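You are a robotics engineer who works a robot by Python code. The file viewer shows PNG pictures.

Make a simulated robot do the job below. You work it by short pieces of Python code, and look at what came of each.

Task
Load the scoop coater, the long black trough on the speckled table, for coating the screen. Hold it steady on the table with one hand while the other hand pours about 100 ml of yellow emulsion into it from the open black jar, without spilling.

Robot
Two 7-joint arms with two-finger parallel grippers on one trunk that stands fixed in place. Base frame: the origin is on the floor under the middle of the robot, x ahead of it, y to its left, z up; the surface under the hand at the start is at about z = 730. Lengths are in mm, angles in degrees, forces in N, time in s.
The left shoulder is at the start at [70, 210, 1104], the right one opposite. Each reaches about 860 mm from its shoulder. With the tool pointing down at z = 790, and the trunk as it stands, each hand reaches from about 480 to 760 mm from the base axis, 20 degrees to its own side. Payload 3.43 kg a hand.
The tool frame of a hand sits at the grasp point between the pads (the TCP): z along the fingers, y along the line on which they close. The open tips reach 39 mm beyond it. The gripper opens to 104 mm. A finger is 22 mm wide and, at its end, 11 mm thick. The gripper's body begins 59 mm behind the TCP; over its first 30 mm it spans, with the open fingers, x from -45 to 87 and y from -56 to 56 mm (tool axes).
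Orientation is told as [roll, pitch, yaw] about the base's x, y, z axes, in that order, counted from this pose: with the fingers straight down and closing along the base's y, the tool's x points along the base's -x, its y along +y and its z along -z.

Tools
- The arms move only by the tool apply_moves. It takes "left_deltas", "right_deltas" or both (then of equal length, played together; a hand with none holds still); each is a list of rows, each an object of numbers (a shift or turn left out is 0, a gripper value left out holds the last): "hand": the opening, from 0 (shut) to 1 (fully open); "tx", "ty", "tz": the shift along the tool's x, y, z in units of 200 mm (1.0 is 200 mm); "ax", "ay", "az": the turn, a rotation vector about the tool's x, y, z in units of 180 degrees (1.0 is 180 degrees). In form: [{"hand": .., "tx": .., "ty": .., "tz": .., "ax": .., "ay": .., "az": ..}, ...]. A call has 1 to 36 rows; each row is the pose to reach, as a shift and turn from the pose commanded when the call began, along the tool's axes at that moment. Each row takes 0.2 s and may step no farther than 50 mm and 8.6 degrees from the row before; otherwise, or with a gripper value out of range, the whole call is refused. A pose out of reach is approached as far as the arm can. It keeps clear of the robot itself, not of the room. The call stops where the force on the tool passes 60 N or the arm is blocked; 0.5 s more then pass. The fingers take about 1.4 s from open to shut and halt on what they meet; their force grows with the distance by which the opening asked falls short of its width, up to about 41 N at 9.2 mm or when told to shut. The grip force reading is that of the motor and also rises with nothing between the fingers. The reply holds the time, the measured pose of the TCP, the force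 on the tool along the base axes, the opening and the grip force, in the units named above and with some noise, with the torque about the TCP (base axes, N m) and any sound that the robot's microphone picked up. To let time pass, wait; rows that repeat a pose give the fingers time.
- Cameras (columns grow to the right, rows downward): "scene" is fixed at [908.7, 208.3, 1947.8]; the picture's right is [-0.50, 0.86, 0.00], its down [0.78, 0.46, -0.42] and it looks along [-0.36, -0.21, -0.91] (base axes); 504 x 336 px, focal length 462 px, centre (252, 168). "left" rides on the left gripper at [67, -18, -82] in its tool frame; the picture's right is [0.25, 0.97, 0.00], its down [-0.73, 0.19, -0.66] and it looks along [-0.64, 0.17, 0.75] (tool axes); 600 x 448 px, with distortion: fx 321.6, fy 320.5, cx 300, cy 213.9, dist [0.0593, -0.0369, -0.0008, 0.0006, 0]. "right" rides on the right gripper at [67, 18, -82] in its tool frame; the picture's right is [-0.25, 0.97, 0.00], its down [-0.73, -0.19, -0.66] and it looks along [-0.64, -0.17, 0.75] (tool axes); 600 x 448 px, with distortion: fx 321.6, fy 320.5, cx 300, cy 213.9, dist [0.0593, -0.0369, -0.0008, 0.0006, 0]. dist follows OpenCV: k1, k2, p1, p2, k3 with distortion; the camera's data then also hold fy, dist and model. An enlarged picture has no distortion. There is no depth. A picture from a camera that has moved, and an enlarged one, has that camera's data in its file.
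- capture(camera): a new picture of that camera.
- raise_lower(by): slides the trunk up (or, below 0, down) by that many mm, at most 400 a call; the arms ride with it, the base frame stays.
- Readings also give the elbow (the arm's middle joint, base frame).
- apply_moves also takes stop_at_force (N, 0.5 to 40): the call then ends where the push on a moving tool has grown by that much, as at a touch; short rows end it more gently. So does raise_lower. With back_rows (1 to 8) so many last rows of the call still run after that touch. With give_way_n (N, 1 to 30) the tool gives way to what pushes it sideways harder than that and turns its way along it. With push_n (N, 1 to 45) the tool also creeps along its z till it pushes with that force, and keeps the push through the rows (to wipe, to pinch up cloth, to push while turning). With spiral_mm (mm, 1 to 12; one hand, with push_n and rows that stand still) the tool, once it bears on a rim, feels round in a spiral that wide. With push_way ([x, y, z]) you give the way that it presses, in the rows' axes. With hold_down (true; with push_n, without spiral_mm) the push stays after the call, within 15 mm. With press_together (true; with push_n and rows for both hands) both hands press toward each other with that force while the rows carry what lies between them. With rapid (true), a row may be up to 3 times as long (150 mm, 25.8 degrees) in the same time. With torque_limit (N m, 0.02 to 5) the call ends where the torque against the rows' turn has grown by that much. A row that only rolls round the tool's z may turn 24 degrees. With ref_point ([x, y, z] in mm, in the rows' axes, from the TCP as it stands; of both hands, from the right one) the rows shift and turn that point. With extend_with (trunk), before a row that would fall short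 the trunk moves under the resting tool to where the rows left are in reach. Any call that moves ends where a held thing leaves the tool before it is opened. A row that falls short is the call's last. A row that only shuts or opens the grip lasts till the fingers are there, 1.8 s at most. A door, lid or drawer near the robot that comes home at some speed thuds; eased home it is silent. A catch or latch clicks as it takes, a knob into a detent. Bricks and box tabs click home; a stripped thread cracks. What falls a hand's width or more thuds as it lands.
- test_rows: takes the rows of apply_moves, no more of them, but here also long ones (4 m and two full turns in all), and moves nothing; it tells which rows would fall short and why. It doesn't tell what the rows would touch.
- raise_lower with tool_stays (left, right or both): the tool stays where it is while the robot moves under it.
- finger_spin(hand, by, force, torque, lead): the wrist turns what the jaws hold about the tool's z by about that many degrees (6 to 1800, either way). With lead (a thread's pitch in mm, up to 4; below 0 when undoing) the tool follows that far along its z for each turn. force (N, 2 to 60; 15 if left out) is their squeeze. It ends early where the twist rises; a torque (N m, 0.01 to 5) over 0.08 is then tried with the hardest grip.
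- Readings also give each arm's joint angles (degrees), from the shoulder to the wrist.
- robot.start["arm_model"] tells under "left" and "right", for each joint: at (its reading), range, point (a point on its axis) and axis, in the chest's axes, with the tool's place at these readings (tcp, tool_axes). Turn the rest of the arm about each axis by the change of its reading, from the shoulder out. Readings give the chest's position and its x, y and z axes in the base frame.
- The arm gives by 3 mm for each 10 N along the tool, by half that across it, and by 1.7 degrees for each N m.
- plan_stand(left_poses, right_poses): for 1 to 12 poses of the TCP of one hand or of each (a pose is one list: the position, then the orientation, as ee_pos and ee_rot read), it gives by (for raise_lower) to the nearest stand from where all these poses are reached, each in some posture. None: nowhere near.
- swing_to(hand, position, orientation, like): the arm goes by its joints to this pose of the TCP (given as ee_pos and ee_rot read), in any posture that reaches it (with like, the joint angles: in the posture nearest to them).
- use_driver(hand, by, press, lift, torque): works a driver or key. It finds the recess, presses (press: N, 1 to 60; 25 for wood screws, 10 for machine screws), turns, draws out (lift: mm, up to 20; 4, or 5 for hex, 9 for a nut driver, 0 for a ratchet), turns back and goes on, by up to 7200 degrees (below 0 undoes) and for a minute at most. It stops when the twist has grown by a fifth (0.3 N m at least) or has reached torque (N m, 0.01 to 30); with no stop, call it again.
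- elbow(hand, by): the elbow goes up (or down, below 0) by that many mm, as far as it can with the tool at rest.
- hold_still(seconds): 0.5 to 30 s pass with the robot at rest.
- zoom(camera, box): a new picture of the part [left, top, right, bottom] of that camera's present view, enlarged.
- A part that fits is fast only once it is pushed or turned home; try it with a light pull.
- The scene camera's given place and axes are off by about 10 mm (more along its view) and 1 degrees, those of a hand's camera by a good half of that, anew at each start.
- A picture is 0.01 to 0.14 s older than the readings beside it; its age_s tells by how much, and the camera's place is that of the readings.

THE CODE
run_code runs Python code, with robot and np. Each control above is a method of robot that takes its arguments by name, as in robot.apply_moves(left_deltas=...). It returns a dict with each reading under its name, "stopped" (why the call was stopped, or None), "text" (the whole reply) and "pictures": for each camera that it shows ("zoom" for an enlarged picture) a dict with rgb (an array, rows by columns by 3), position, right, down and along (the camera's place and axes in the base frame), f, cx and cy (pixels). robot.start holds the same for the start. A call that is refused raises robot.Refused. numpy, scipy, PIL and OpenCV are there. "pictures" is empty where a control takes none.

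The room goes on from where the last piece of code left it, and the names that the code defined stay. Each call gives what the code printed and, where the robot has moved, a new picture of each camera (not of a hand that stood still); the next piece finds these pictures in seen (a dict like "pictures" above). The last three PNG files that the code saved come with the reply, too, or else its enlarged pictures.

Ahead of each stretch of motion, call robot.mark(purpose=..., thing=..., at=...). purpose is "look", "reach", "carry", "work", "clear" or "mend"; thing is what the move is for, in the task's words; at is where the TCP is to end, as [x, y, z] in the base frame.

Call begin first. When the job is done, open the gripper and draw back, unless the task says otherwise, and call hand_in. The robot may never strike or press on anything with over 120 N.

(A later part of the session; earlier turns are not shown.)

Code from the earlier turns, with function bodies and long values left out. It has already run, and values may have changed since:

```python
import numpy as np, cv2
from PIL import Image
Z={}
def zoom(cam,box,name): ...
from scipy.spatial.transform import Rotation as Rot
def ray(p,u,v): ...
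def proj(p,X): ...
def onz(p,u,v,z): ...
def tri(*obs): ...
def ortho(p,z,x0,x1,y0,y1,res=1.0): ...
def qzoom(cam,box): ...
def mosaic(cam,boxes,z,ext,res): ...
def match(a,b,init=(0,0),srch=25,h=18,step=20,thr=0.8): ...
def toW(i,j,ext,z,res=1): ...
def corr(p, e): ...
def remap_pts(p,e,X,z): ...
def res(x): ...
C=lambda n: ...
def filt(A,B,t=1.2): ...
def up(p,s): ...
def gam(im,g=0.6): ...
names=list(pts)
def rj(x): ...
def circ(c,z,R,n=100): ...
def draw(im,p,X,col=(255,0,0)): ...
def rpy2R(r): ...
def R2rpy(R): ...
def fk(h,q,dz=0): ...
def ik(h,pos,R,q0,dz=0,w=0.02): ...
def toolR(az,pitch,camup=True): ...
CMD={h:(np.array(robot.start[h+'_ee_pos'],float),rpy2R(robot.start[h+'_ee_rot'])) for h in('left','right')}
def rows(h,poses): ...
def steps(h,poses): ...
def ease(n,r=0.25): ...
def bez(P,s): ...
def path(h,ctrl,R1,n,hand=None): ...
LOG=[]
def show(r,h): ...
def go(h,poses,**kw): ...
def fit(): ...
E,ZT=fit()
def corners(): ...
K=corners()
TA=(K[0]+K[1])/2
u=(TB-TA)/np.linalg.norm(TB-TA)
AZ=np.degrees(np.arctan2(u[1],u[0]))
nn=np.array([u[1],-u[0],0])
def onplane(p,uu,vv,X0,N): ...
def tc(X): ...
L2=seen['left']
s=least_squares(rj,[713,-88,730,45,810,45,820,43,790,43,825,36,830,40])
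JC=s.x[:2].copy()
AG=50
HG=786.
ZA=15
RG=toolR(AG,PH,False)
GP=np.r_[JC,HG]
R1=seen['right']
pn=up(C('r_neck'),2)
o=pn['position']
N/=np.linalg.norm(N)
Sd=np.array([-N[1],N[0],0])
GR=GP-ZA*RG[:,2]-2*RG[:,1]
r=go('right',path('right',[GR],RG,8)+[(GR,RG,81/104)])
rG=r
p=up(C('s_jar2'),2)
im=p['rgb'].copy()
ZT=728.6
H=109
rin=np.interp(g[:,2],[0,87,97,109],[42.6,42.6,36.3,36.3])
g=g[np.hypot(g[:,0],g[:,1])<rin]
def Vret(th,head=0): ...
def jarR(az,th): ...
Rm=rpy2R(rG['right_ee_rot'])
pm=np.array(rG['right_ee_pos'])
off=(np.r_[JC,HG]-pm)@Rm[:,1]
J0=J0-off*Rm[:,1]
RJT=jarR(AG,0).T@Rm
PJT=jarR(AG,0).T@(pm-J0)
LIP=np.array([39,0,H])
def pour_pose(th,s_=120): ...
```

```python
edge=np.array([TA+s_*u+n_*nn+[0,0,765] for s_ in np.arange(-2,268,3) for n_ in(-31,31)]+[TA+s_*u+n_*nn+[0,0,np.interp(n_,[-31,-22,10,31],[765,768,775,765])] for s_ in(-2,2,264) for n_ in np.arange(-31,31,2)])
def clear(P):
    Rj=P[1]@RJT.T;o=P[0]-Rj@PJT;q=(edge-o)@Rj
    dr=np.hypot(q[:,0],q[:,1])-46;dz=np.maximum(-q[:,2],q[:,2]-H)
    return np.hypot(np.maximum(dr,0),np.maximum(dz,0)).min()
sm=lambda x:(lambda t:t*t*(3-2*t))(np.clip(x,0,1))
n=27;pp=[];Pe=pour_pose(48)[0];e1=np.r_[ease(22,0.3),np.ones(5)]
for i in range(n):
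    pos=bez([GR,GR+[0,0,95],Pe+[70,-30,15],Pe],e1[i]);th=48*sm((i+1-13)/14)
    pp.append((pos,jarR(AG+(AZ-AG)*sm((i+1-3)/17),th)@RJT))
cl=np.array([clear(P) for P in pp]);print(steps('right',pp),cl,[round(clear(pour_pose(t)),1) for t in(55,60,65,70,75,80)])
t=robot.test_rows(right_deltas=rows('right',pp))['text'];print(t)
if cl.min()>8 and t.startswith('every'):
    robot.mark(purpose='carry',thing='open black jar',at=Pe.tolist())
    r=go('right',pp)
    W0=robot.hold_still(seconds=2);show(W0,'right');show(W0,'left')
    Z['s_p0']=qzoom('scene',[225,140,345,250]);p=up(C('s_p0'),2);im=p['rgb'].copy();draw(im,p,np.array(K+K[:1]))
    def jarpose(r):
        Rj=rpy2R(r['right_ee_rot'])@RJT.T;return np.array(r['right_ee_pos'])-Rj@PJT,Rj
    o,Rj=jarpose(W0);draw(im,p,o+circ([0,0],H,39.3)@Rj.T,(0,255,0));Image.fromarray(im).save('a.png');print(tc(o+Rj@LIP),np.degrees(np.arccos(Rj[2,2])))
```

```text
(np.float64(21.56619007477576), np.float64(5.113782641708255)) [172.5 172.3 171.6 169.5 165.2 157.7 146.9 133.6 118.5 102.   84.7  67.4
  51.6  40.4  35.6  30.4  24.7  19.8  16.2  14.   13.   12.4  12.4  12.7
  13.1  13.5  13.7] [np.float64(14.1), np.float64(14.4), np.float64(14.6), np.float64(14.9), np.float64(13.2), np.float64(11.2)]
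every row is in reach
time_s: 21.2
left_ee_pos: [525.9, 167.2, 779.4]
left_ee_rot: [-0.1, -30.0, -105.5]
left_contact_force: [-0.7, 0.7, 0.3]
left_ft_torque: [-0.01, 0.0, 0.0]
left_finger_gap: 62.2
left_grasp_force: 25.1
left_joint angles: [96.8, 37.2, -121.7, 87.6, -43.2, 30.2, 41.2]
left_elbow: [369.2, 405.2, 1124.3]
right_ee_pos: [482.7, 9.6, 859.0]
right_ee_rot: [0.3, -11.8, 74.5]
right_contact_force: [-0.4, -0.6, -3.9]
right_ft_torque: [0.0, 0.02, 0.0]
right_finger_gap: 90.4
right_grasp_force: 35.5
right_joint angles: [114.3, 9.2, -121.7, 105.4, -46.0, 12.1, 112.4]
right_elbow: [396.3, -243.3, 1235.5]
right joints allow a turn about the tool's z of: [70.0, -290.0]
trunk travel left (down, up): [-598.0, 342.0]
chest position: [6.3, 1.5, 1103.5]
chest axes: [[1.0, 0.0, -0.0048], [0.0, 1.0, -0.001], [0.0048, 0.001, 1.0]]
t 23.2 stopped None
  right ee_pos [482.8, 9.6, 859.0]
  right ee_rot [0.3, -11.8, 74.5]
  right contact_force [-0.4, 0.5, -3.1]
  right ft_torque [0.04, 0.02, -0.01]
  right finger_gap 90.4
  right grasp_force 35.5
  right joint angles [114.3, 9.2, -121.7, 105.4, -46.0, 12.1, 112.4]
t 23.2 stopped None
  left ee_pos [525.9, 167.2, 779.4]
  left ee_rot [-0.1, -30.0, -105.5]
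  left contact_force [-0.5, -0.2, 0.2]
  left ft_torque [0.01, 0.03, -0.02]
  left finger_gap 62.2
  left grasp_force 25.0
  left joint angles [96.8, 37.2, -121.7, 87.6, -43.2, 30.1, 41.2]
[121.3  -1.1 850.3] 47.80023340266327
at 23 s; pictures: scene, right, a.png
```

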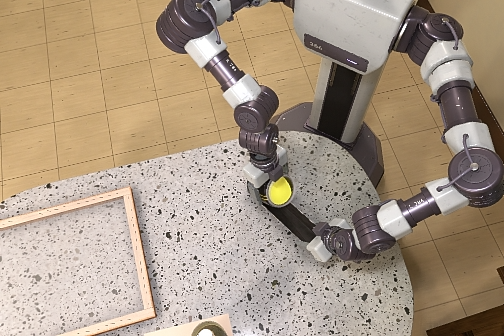

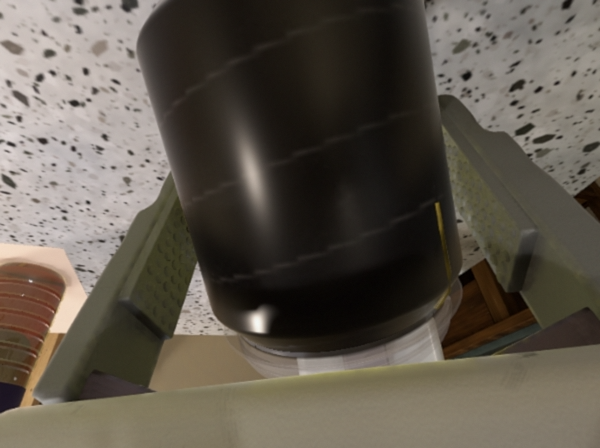

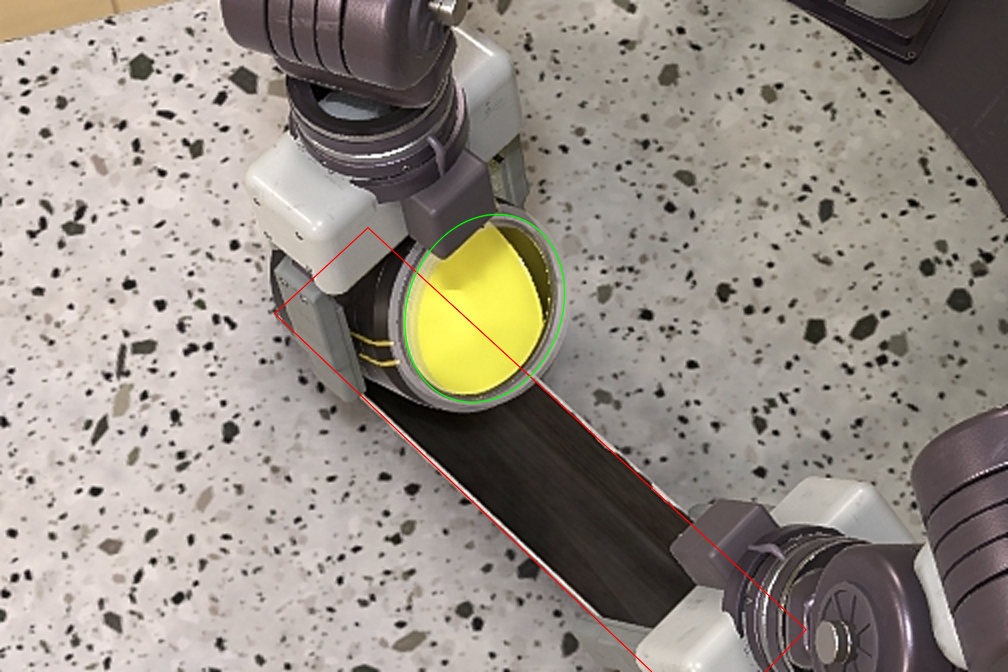

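```python
print(W0['text'])
c=robot.capture(camera='left');L3=c['pictures']['left'];print(c['text'])
g2=cv2.cvtColor(gam(L2['rgb']),cv2.COLOR_RGB2GRAY);g3=cv2.cvtColor(gam(L3['rgb']),cv2.COLOR_RGB2GRAY)
Image.fromarray(cv2.resize(np.stack([g2,g3,g3],2),None,fx=2,fy=2,interpolation=cv2.INTER_CUBIC)).save('a.png')
Z['l_e2']=qzoom('left',[190,120,430,300]);p=up(C('l_e2'),2);im=gam(p['rgb'],.6);draw(im,p,np.array(K+K[:1]));draw(im,p,o+circ([0,0],3,45.7)@Rj.T,(0,255,0));Image.fromarray(im).save('b.png')
```

```text
time_s: 23.2
left_ee_pos: [525.9, 167.2, 779.4]
left_ee_rot: [-0.1, -30.0, -105.5]
left_contact_force: [-0.5, -0.2, 0.2]
left_mean force: [0.15, 0.04, 0.36]
left_ft_torque: [0.01, 0.03, -0.02]
left_finger_gap: 62.2
left_grasp_force: 25.0
left_joint angles: [96.8, 37.2, -121.7, 87.6, -43.2, 30.1, 41.2]
left_elbow: [369.2, 405.2, 1124.3]
right_ee_pos: [482.8, 9.6, 859.0]
right_ee_rot: [0.3, -11.8, 74.5]
right_contact_force: [-0.4, 0.5, -3.1]
right_mean force: [0.19, 0.11, -3.21]
right_ft_torque: [0.04, 0.02, -0.01]
right_finger_gap: 90.4
right_grasp_force: 35.5
right_joint angles: [114.3, 9.2, -121.7, 105.4, -46.0, 12.1, 112.4]
right_elbow: [396.3, -243.3, 1235.5]
trunk travel left (down, up): [-598.0, 342.0]
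chest position: [6.3, 1.6, 1103.5]
chest axes: [[1.0, 0.0, -0.0048], [0.0, 1.0, -0.001], [0.0048, 0.001, 1.0]]
taken
at 23 s; pictures: a.png, b.png
```

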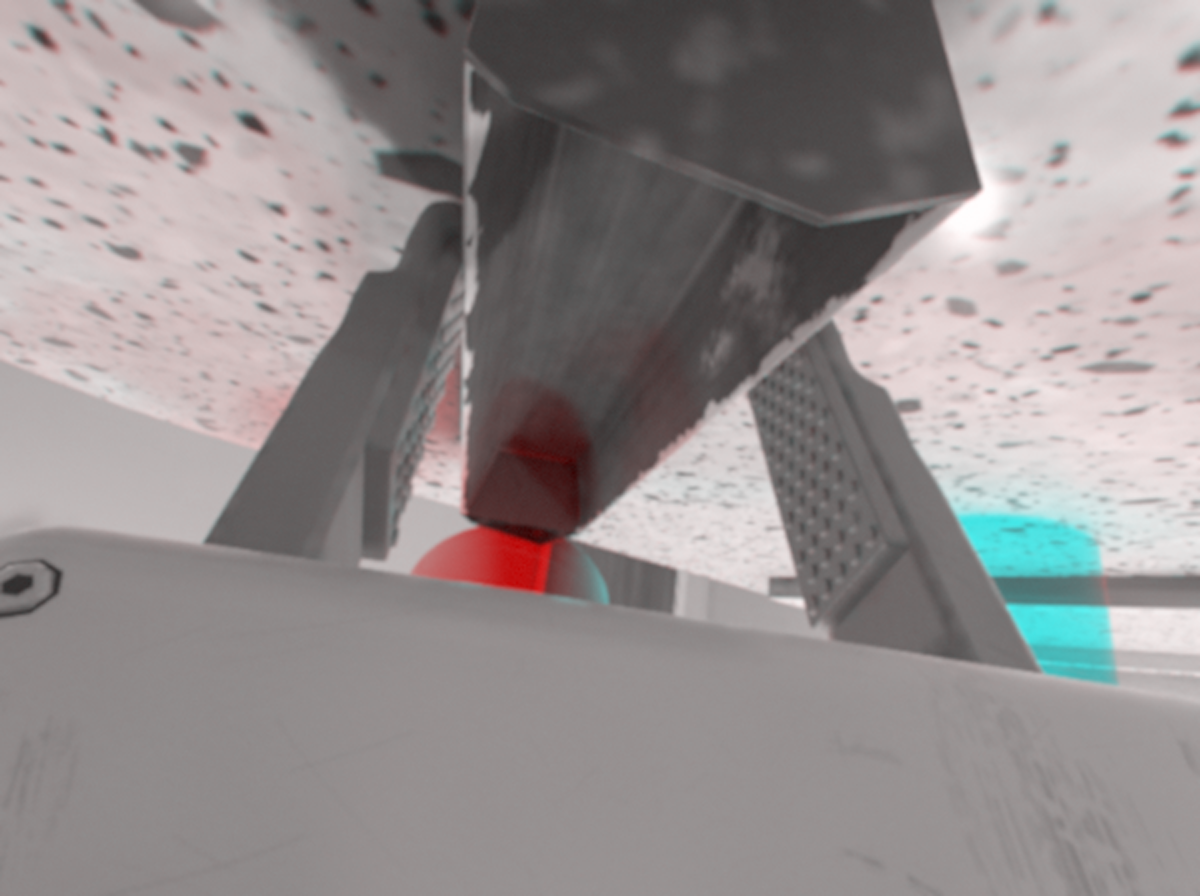

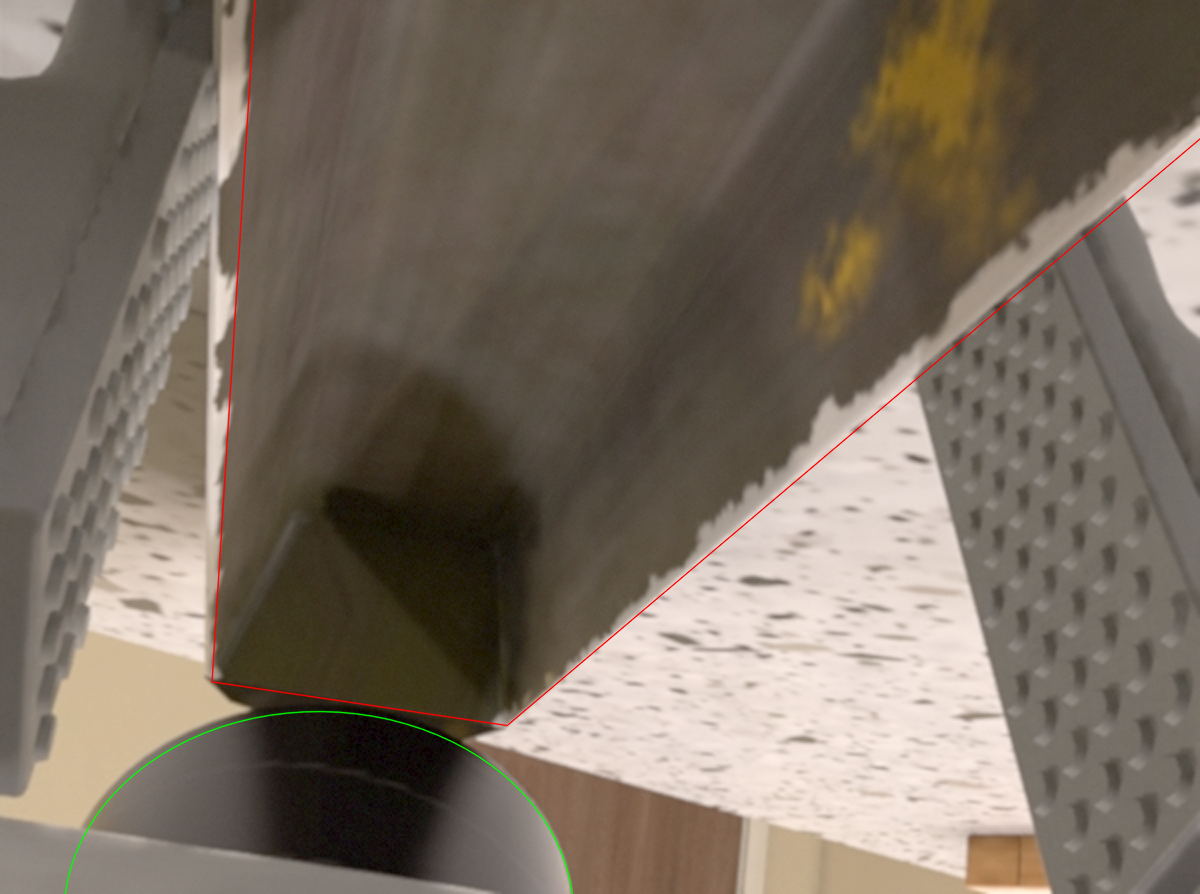

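```python
TH=48
def tilt(ths):
    global TH
    r=robot.apply_moves(right_deltas=rows('right',[pour_pose(t) for t in ths]));LOG.append(r)
    if r['stopped']:print(r['text']);CMD['right']=(np.array(r['right_ee_pos'],float),rpy2R(r['right_ee_rot']))
    else:CMD['right']=pour_pose(ths[-1])
    TH=ths[-1];return r
def state(W,tag):
    o,Rj=jarpose(W);print(W['time_s'],'tilt',round(np.degrees(np.arccos(Rj[2,2])),1),'lip',tc(o+Rj@LIP),'F',W.get('right_mean force'),'left',W.get('left_mean force'),W['left_ee_pos'])
    Z['l_'+tag]=qzoom('left',[190,120,430,300]);Z['s_'+tag]=qzoom('scene',[240,165,330,245])
    Image.fromarray(Z['l_'+tag]['rgb']).save('a.png');Image.fromarray(up(Z['s_'+tag],2)['rgb']).save('b.png')
robot.mark(purpose='work',thing='yellow emulsion into the scoop coater',at=pour_pose(68)[0].tolist())
r=tilt([49,51,53,55,56.5,58,59,60,61,61.6,62])
W=robot.hold_still(seconds=2);state(W,'p1')
```

```text
28.5 tilt 61.9 lip [120.   -1.1 828. ] F [-0.18, -0.08, -3.21] left [0.06, 0.19, 0.22] [525.8, 167.2, 779.4]
at 30 s; pictures: scene, right, a.png, b.png
```

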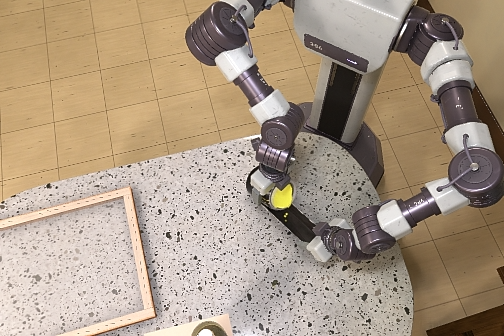

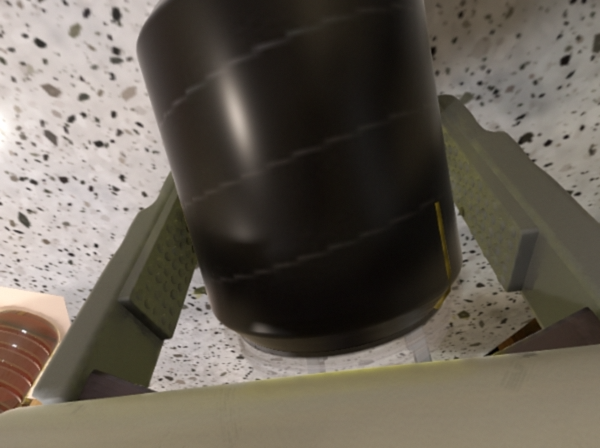

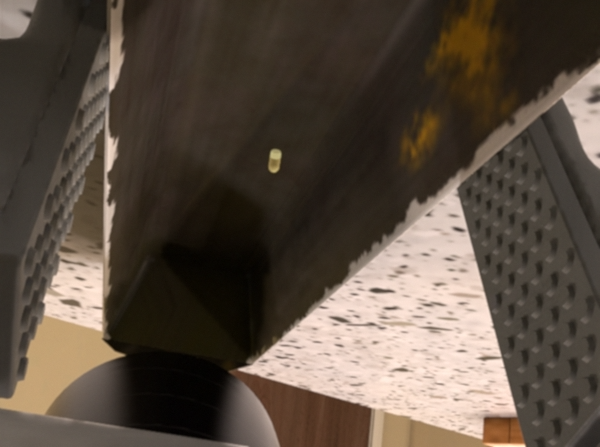

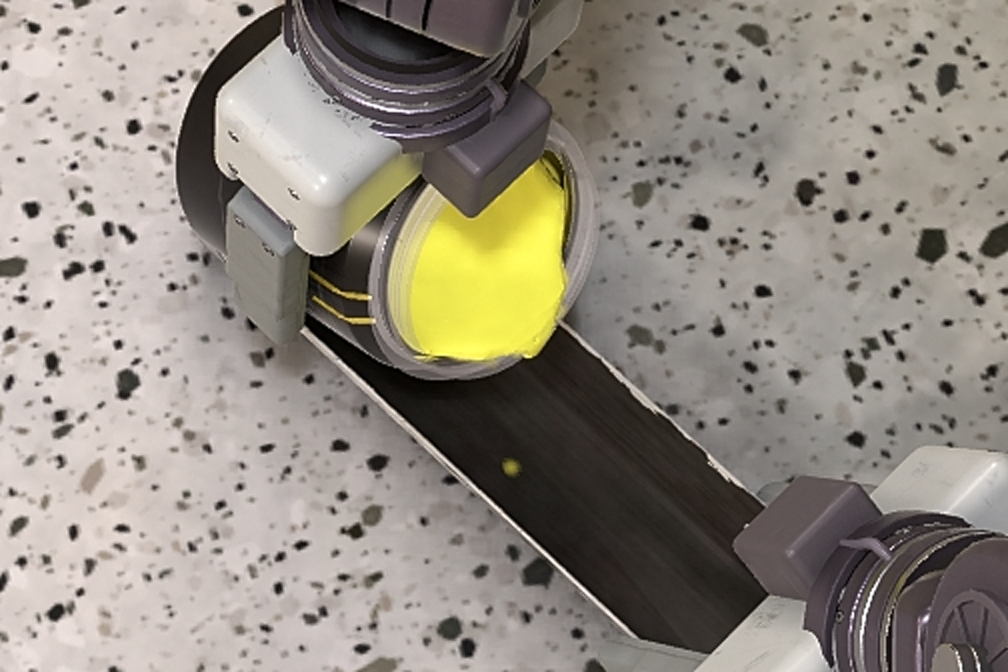

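```python
print(tc(onz(C('l_p1'),275,152,731)),tc(onz(C('s_p1'),256,233,731)))
r=tilt([62.7,63.7,64.8,66,67,67.7,68])
W=robot.hold_still(seconds=1.5);print(W['time_s'],W['right_mean force'])
W=robot.hold_still(seconds=1.5);state(W,'p2')
```

```text
[129.8   6.6 731. ] [127.5   6.  731. ]
37.7 [0.07, -0.02, -3.1]
39.6 tilt 67.9 lip [120.9  -1.  820.3] F [-0.21, -0.05, -3.29] left [0.41, -0.25, 0.38] [525.9, 167.1, 779.4]
at 41 s; pictures: scene, right, a.png, b.png
```

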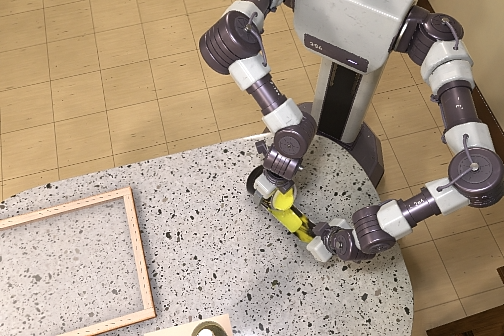

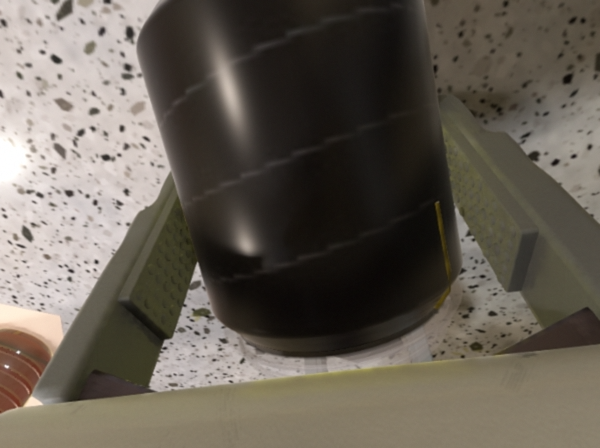

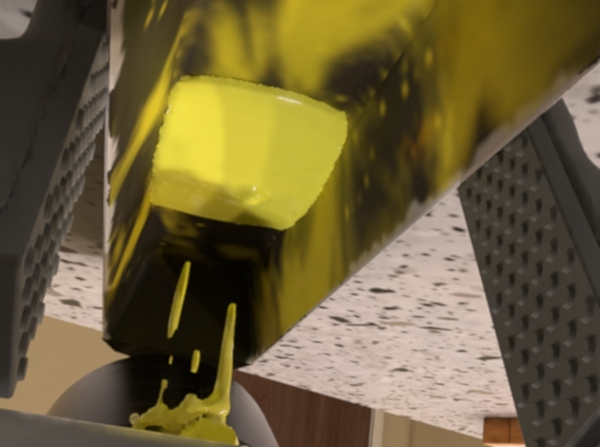

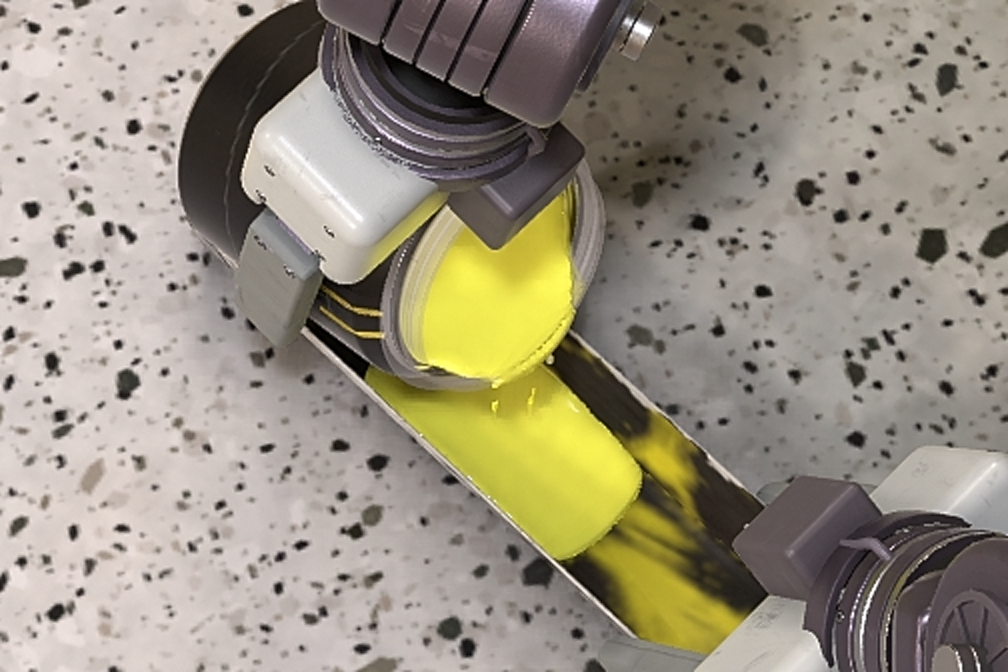

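```python
W=robot.hold_still(seconds=3);state(W,'p3')
def wall(p,uu,vv,sg,nb=19,nt=29.5):
    X0=TA+sg*nb*nn+[0,0,731];d=sg*(nt-nb)*nn+[0,0,33];return tc(onplane(p,uu,vv,X0,np.cross(u,d)))
CL=lambda n:dict(C('l_e2'),rgb=Z[n]['rgb'])
for q in((346,130),(335,165),(300,218)):print('far wall',wall(CL('l_p2'),*q,1))
for q in((420,0),(335,130),(243,272)):print('floor line',tc(onz(CL('l_p2'),*q,731)))
for q in((275,184),(300,212),(318,232)):print('near wall',wall(C('s_p2'),*q,-1))
for q in((250,80),(220,222)):print('ends',tc(onz(CL('l_p2'),*q,732)),tc(onz(CL('l_p2'),*q,736)))
```

```text
46.0 tilt 67.9 lip [120.9  -1.  820.4] F [0.0, -0.05, -2.86] left [0.26, -0.01, 0.28] [525.9, 167.1, 779.4]
far wall [152.8  19.4 732.4]
far wall [140.6  20.7 736.2]
far wall [102.6  21.  737.3]
floor line [204.1  17.6 731. ]
floor line [149.   17.6 731. ]
floor line [ 16.  18. 731.]
near wall [115.6 -23.3 744.6]
near wall [139.6 -22.1 740.7]
near wall [156.8 -21.2 738.1]
ends [164.9  -6.6 732. ] [171.8  -7.2 736. ]
ends [ 70.9   0.7 732. ] [ 81.9  -0.4 736. ]
at 48 s; pictures: scene, a.png, b.png
```

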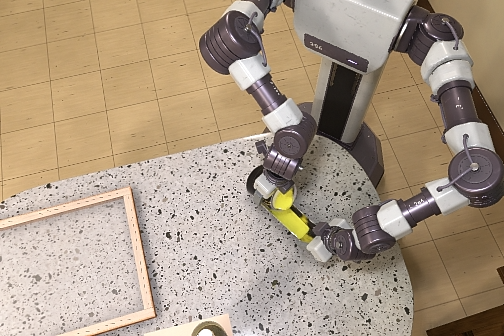

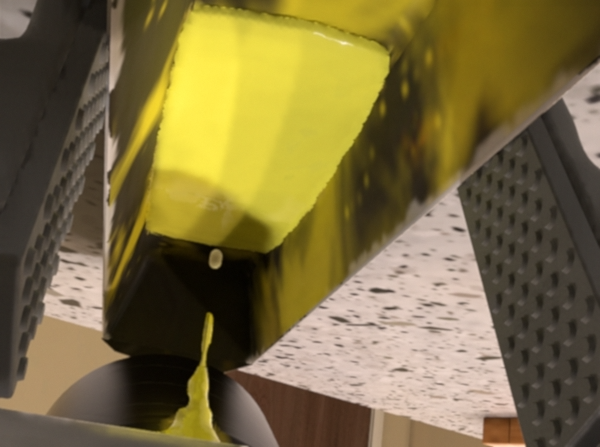

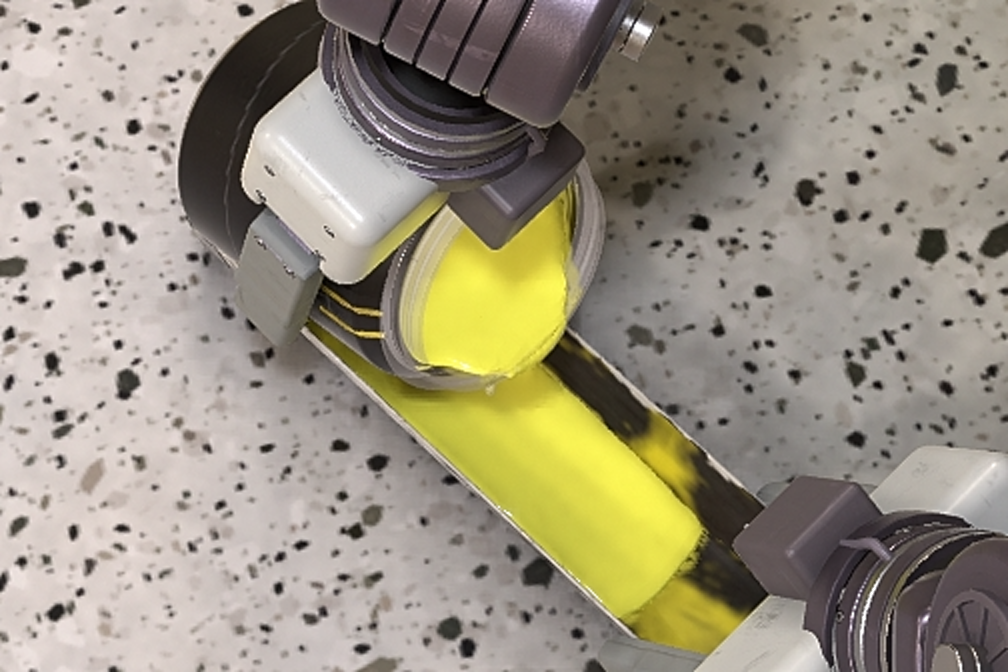

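```python
r=tilt([68.5,69.3,70.2,71,71.7,72.2,72.5])
W=robot.hold_still(seconds=3);state(W,'p4')
for q in((388,60),(370,112),(340,160),(305,215),(275,249)):print('far wall',wall(CL('l_p3'),*q,1,17.7))
for q in((270,182),(300,215),(325,240),(348,261)):print('near wall',wall(C('s_p3'),*q,-1))
for q in((280,14),(215,245)):print('ends',tc(onz(CL('l_p3'),*q,732)),tc(onz(CL('l_p3'),*q,736)))
```

```text
53.7 tilt 72.3 lip [121.3  -0.1 812.9] F [0.0, 0.05, -2.81] left [0.25, 0.23, 0.23] [525.9, 167.2, 779.4]
far wall [185.7  18.3 732.6]
far wall [171.1  19.7 736.7]
far wall [147.3  20.2 737.9]
far wall [110.9  20.7 739.4]
far wall [ 71.6  20.1 737.8]
near wall [111.9 -22.7 742.5]
near wall [140.6 -21.3 738.3]
near wall [163.5 -20.9 736.8]
near wall [183.7 -20.9 737.1]
ends [191.4  -5.6 732. ] [197.1  -6.3 736. ]
ends [ 46.    2.5 732. ] [ 58.1   1.4 736. ]
at 55 s; pictures: scene, right, a.png, b.png
```

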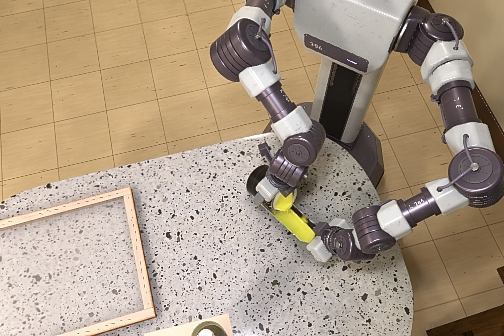

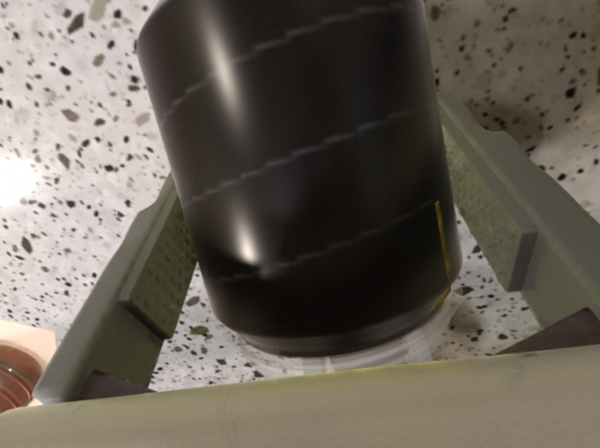

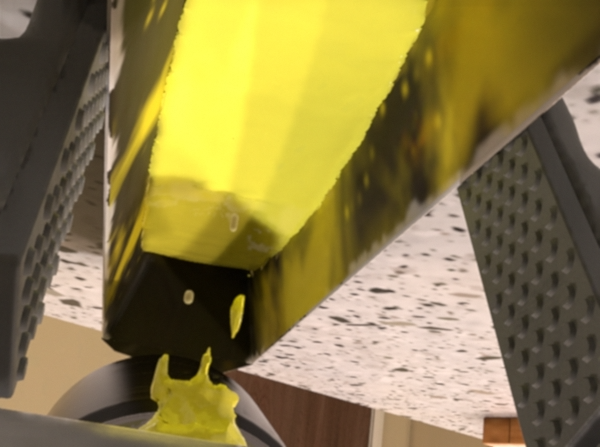

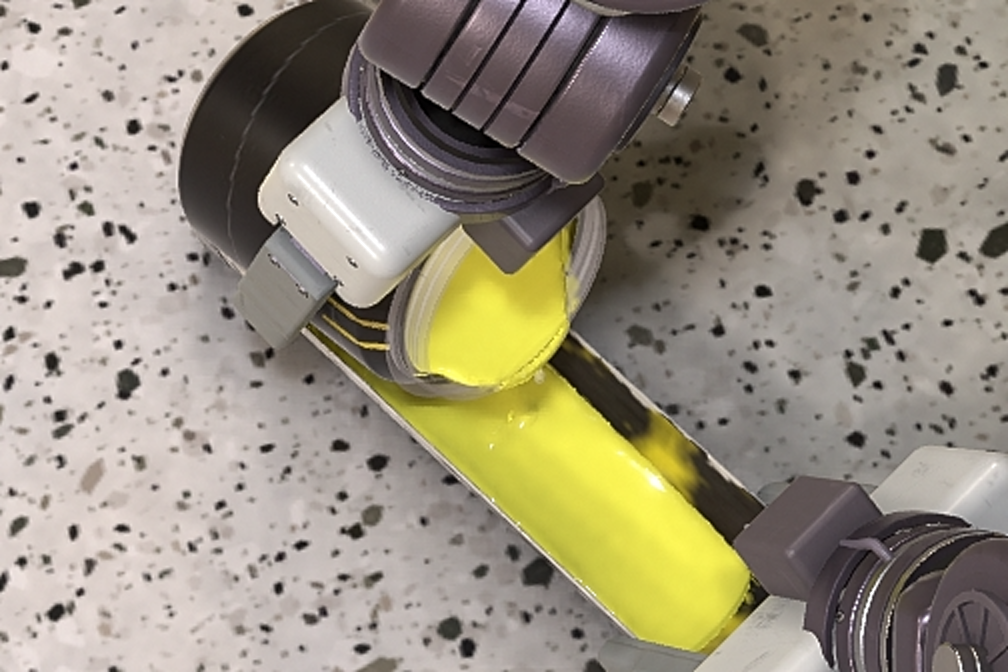

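```python
W=robot.hold_still(seconds=3);state(W,'p5');Z['l_w5']=qzoom('left',[200,50,440,260]);Image.fromarray(up(Z['l_w5'],2)['rgb']).save('c.png')
def lvl(p,ss):
    zs=np.arange(728,756,0.25);out=[]
    for s_ in ss:
        X=TA+s_*u+np.outer(17.7+(zs-731)*(29.5-17.7)/33,nn)+np.outer(zs,[0,0,1]);uv=proj(p,X).astype(np.float32)
        gch=cv2.remap(p['rgb'],uv[None,:,0],uv[None,:,1],cv2.INTER_LINEAR)[0,:,1].astype(float)
        d=gch[:-4]-gch[4:];out.append(zs[2+d.argmax()] if d.max()>12 else np.nan)
    return np.array(out)
ss=np.arange(20,225,15);print(ss)
for n in('l_p3','l_p4','l_p5','l_w5'):print(n,lvl(C(n),ss)-731)
```

```text
59.7 tilt 72.3 lip [121.4  -0.2 812.9] F [-0.02, -0.04, -2.53] left [0.2, 0.32, 0.26] [525.9, 167.2, 779.4]
[ 20  35  50  65  80  95 110 125 140 155 170 185 200 215]
l_p3 [ nan  nan  1.5  5.2  7.2  7.8  8.   7.8  7.8  7.   5.8  3.5 -1.   nan]
l_p4 [-0.2  4.2  7.   7.5  9.   9.2  9.8 10.5  9.8  8.8  7.8  6.5  4.   nan]
l_p5 [7.5 7.5 7.8 9.2 9.2 9.  9.8 9.8 9.  9.  8.8 7.8 6.5 nan]
l_w5 [ 8.5  7.8 -2.5  9.   9.   9.   9.8  9.8  9.5  9.   8.8  7.8  6.5  5.2]
at 62 s; pictures: scene, a.png, b.png, c.png
```

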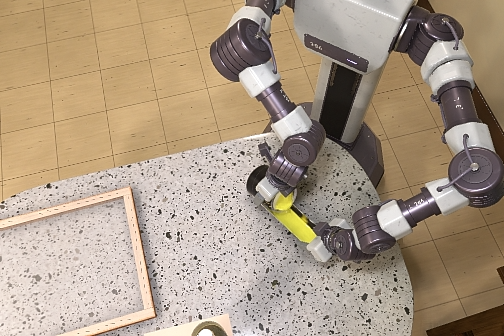

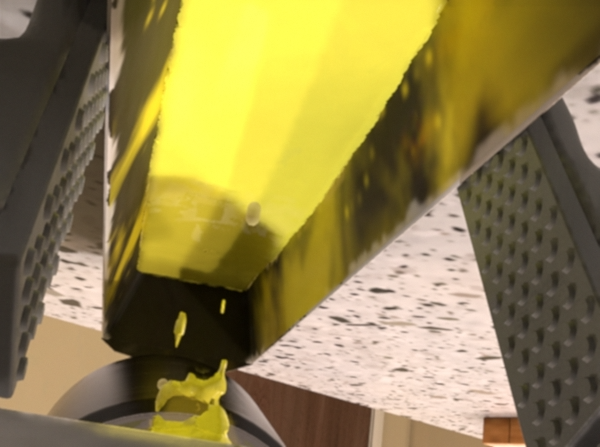

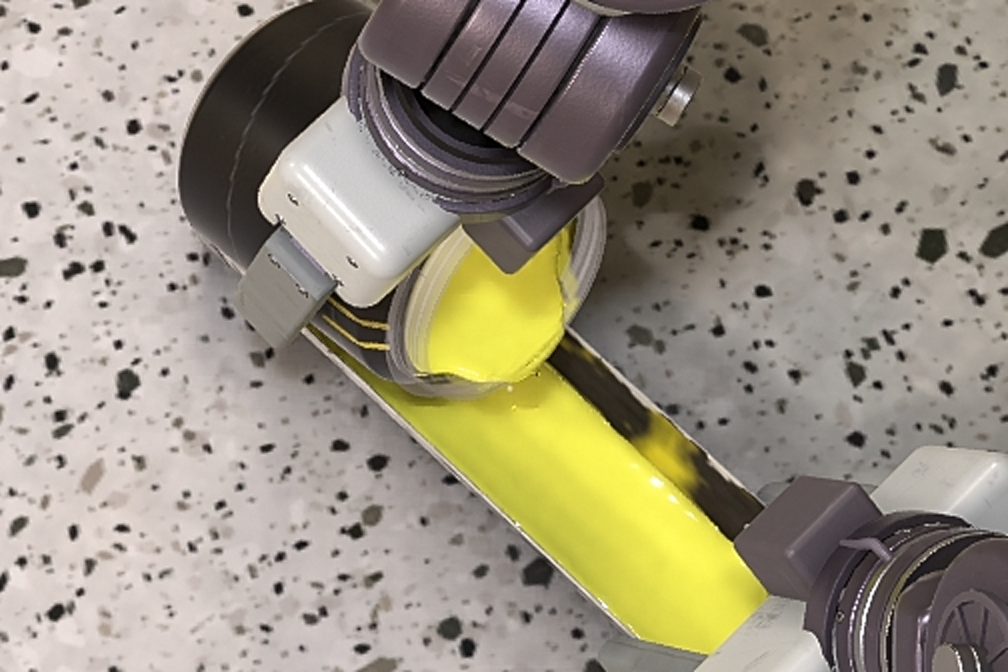

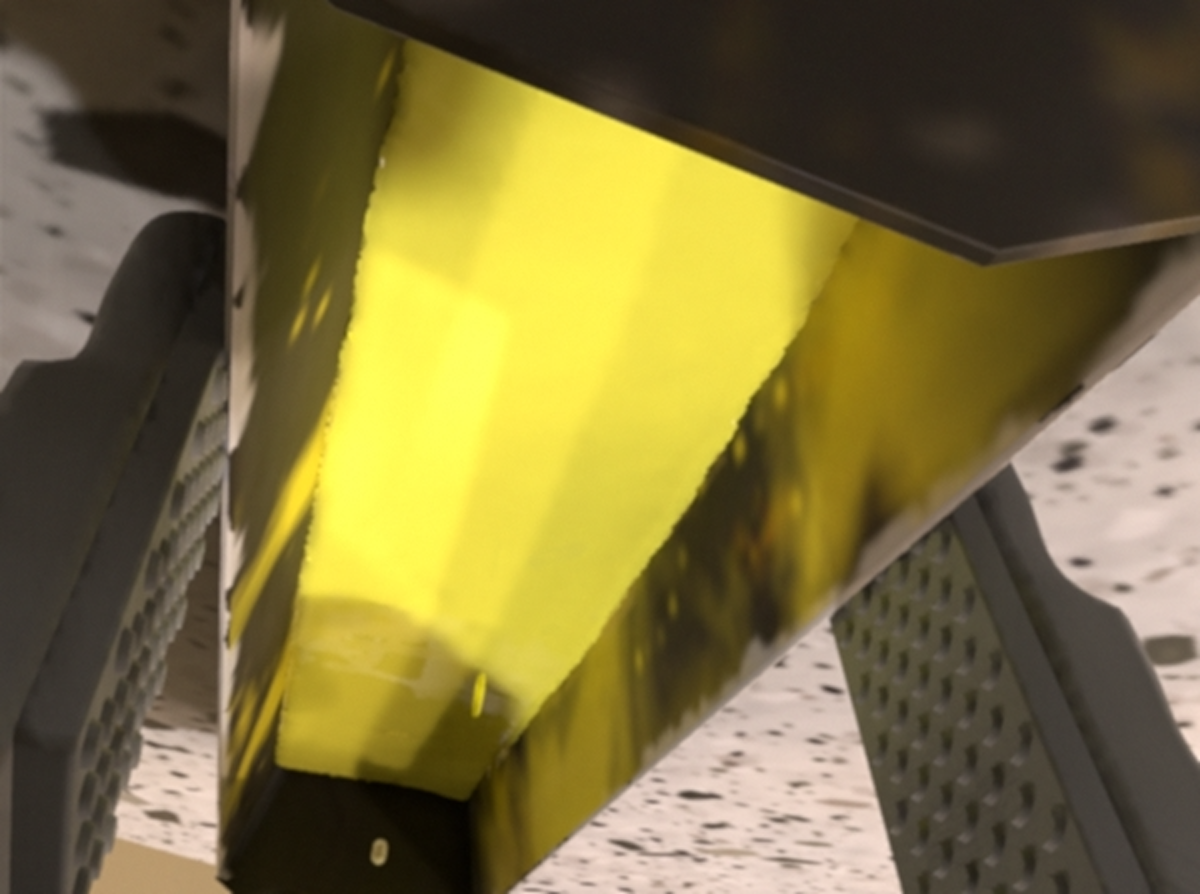

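```python
r=tilt([73,73.8,74.5,75,75.2])
W=robot.hold_still(seconds=4);state(W,'p6');Z['l_w6']=qzoom('left',[200,50,440,260])
for n in('l_p6','l_w6'):print(n,lvl(C(n),ss)-731)
```

```text
69.5 tilt 75.1 lip [121.3  -1.8 807.6] F [-0.04, -0.02, -2.15] left [0.21, 0.22, 0.27] [525.9, 167.2, 779.4]
l_p6 [10.   9.8  9.8  8.5 10.  10.  10.5 10.8 10.   9.2  8.8  8.5  7.2  nan]
l_w6 [10.   9.5  9.8  8.5 10.  10.  10.5 10.8 10.   9.2  8.8  8.5  7.5  6. ]
at 70 s; pictures: scene, a.png, b.png
```

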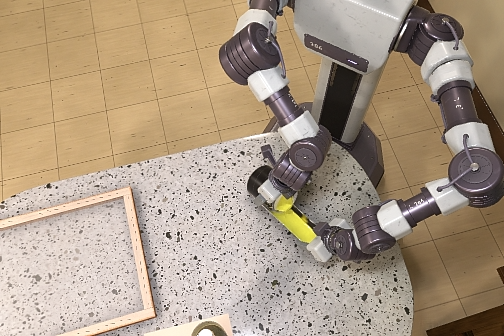

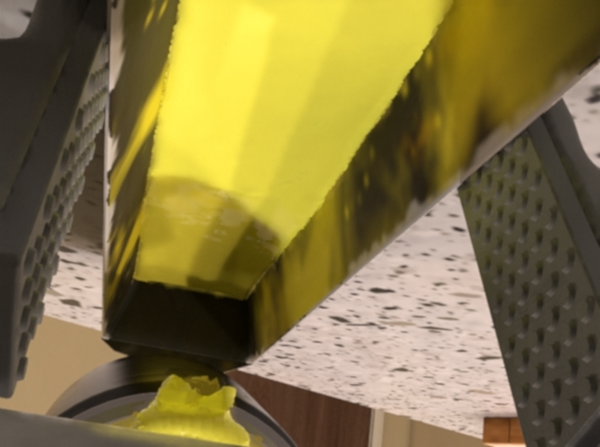

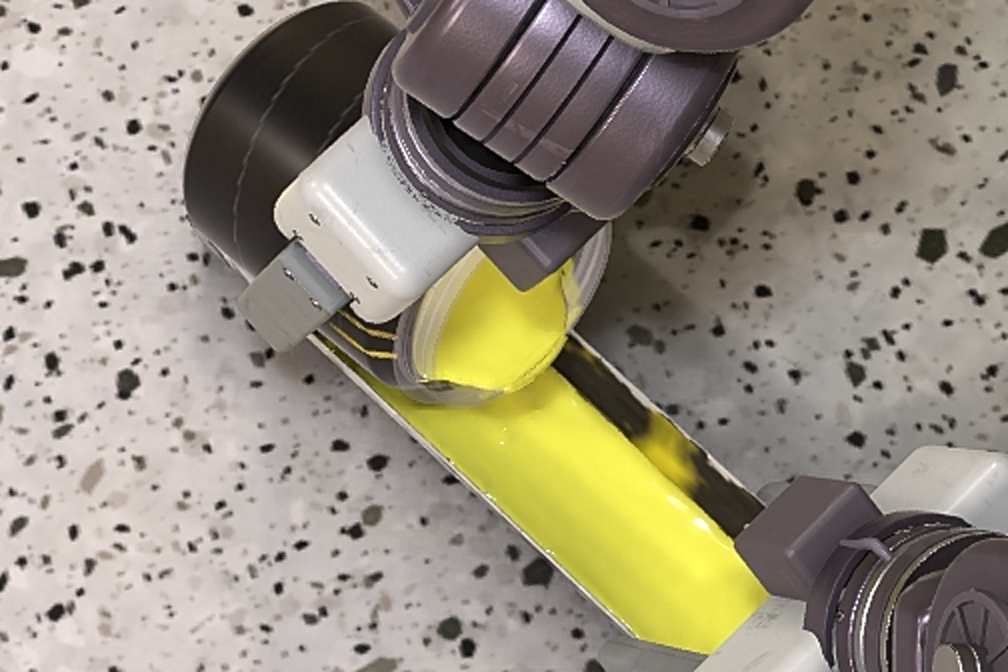

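```python
W=robot.hold_still(seconds=2.5);print(W['time_s'],W['right_mean force'])
robot.mark(purpose='work',thing='yellow emulsion into the scoop coater',at=pour_pose(48)[0].tolist())
r=tilt(list(75.2+(48-75.2)*ease(10)))
W1=robot.hold_still(seconds=4);state(W1,'p7');Z['l_w7']=qzoom('left',[200,50,440,260])
for n in('l_p7','l_w7'):print(n,lvl(C(n),ss)-731)
Z['s_p0b']=qzoom('scene',[225,140,345,250]);Image.fromarray(np.hstack([up(Z[k],3)['rgb'][250:700,520:950] for k in('s_p0','s_p0b')])).save('c.png')
```

```text
72.0 [-0.11, -0.05, -2.3]
79.1 tilt 48.1 lip [120.7  -1.3 849.6] F [-0.13, 0.06, -2.29] left [0.12, -0.11, 0.21] [525.8, 167.1, 779.4]
l_p7 [11.  10.   8.2 10.  10.2 10.5 10.8 10.5 10.2  9.5  9.   8.8  8.2  7.5]
l_w7 [11.2 -2.   8.   9.8 10.5 10.5 10.8 10.5 10.2  9.5  9.   8.8  8.2  7.2]
at 79 s; pictures: scene, right, a.png, b.png, c.png
```

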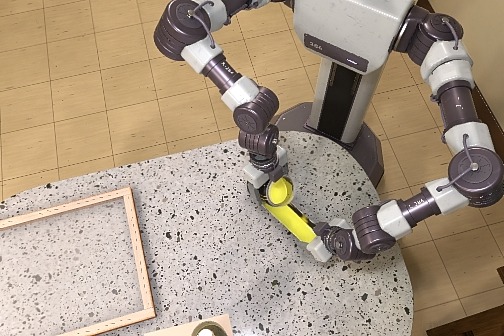

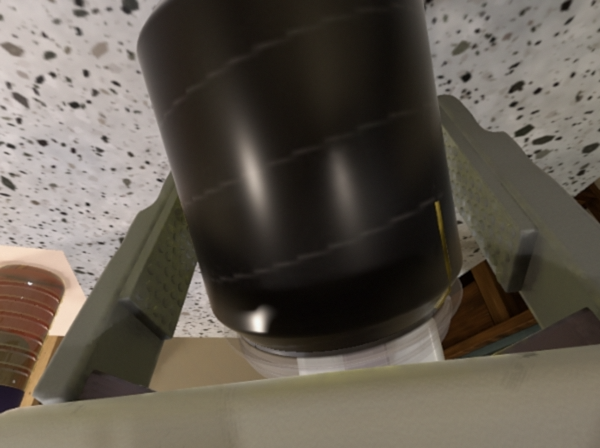

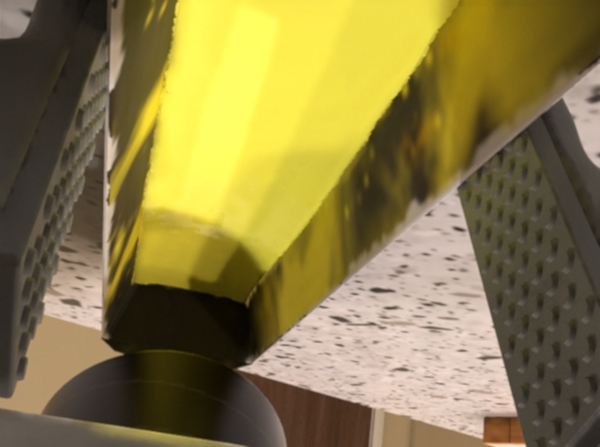

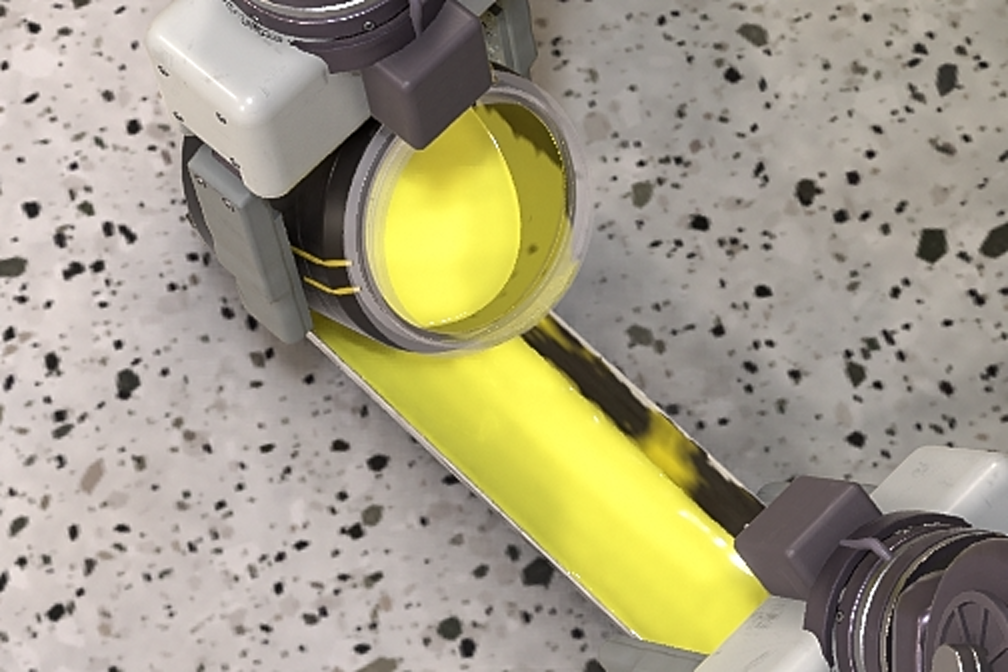

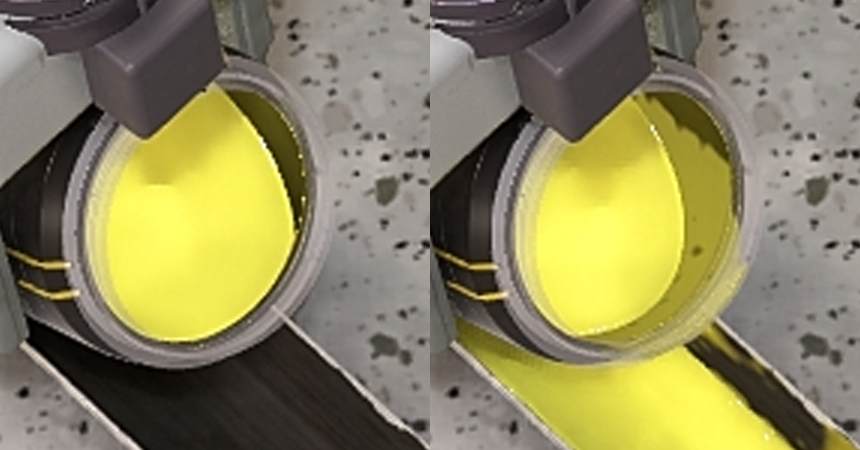

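```python
def jarvol(name,W,P,s_=3,off=(520,250)):
    p=up(C(name),s_);o,Rj=jarpose(W);zs=[]
    for a_,b_ in P:
        c,d=ray(p,a_+off[0],b_+off[1]);c=(c-o)@Rj;d=d@Rj
        t=np.roots([d[:2]@d[:2],2*c[:2]@d[:2],c[:2]@c[:2]-42.6**2]).real.max();zs.append((o+Rj@(c+t*d))[2])
    zs=np.array(zs);gz=o[2]+g@Rj[2];print(zs,[(gz<z).sum()//2000 for z in zs])
jarvol('s_p0',W0,[(218,92),(245,122),(270,162),(287,203),(294,235)])
jarvol('s_p0b',W1,[(210,103),(230,138),(246,178),(254,225),(248,270),(225,308),(190,330)])
for n,P in(('l_empty',[(151,258),(243,274),(107,340),(252,361)]),('l_p7',[(135,284),(248,303)])):
    print(n,[tc(onplane(C('l_e2'),*q,TA+11*u,u)) for q in P])
```

```text
[839.2 840.6 841.3 842.2 843. ] [np.int64(264), np.int64(276), np.int64(282), np.int64(289), np.int64(296)]
[830.9 829.9 829.8 830.1 830.9 832.2 833.5] [np.int64(199), np.int64(191), np.int64(190), np.int64(192), np.int64(199), np.int64(209), np.int64(220)]
l_empty [array([ 11. , -18.7, 730.9]), array([ 11. ,  18.8, 730.3]), array([ 11. , -29. , 766.1]), array([ 11. ,  27.5, 764.6])]
l_p7 [array([ 11. , -22.8, 742.6]), array([ 11. ,  22.6, 741.9])]
at 79 s; pictures: none, as the robot has not moved
```

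```python
Z['s_m']=qzoom('scene',[255,170,309,215])
out=[]
for k,W_,s_,off in(('s_p0',W0,6,(1040,500)),('s_p0b',W1,6,(1040,500))):
    p=up(C(k),s_);im=p['rgb'].copy();o,Rj=jarpose(W_)
    for h_,R_ in((98.5,44.3),(109,39.3)):draw(im,p,o+circ([0,0],h_,R_)@Rj.T,(255,0,0))
    out.append(im[550:1300,1100:1780])
Image.fromarray(np.hstack(out)).save('a.png')
Z['l_w8']=qzoom('left',[200,50,440,260]);print(lvl(C('l_w8'),ss)-731)
print(tc(onz(C('s_tr1'),215,128,730.6)))
pl=up(C('l_tr'),2);print([tc(onz(pl,a_,b_,730.6)) for a_,b_ in((195,222),(1012,665),(1070,565),(215,90))])
Image.fromarray(up(Z['l_w8'],2)['rgb']).save('b.png')
```

```text
[11.2 -1.8  8.  10.  10.5 10.5 10.8 10.5 10.2  9.5  9.   8.8  8.2  7.2]
[ 12.6 -19.7 730.6]
[array([ 12.6,  18.6, 730.6]), array([253.7,  20.6, 730.6]), array([253.3, -15.6, 730.6]), array([ 11.5, -14.2, 730.6])]
at 79 s; pictures: a.png, b.png
```

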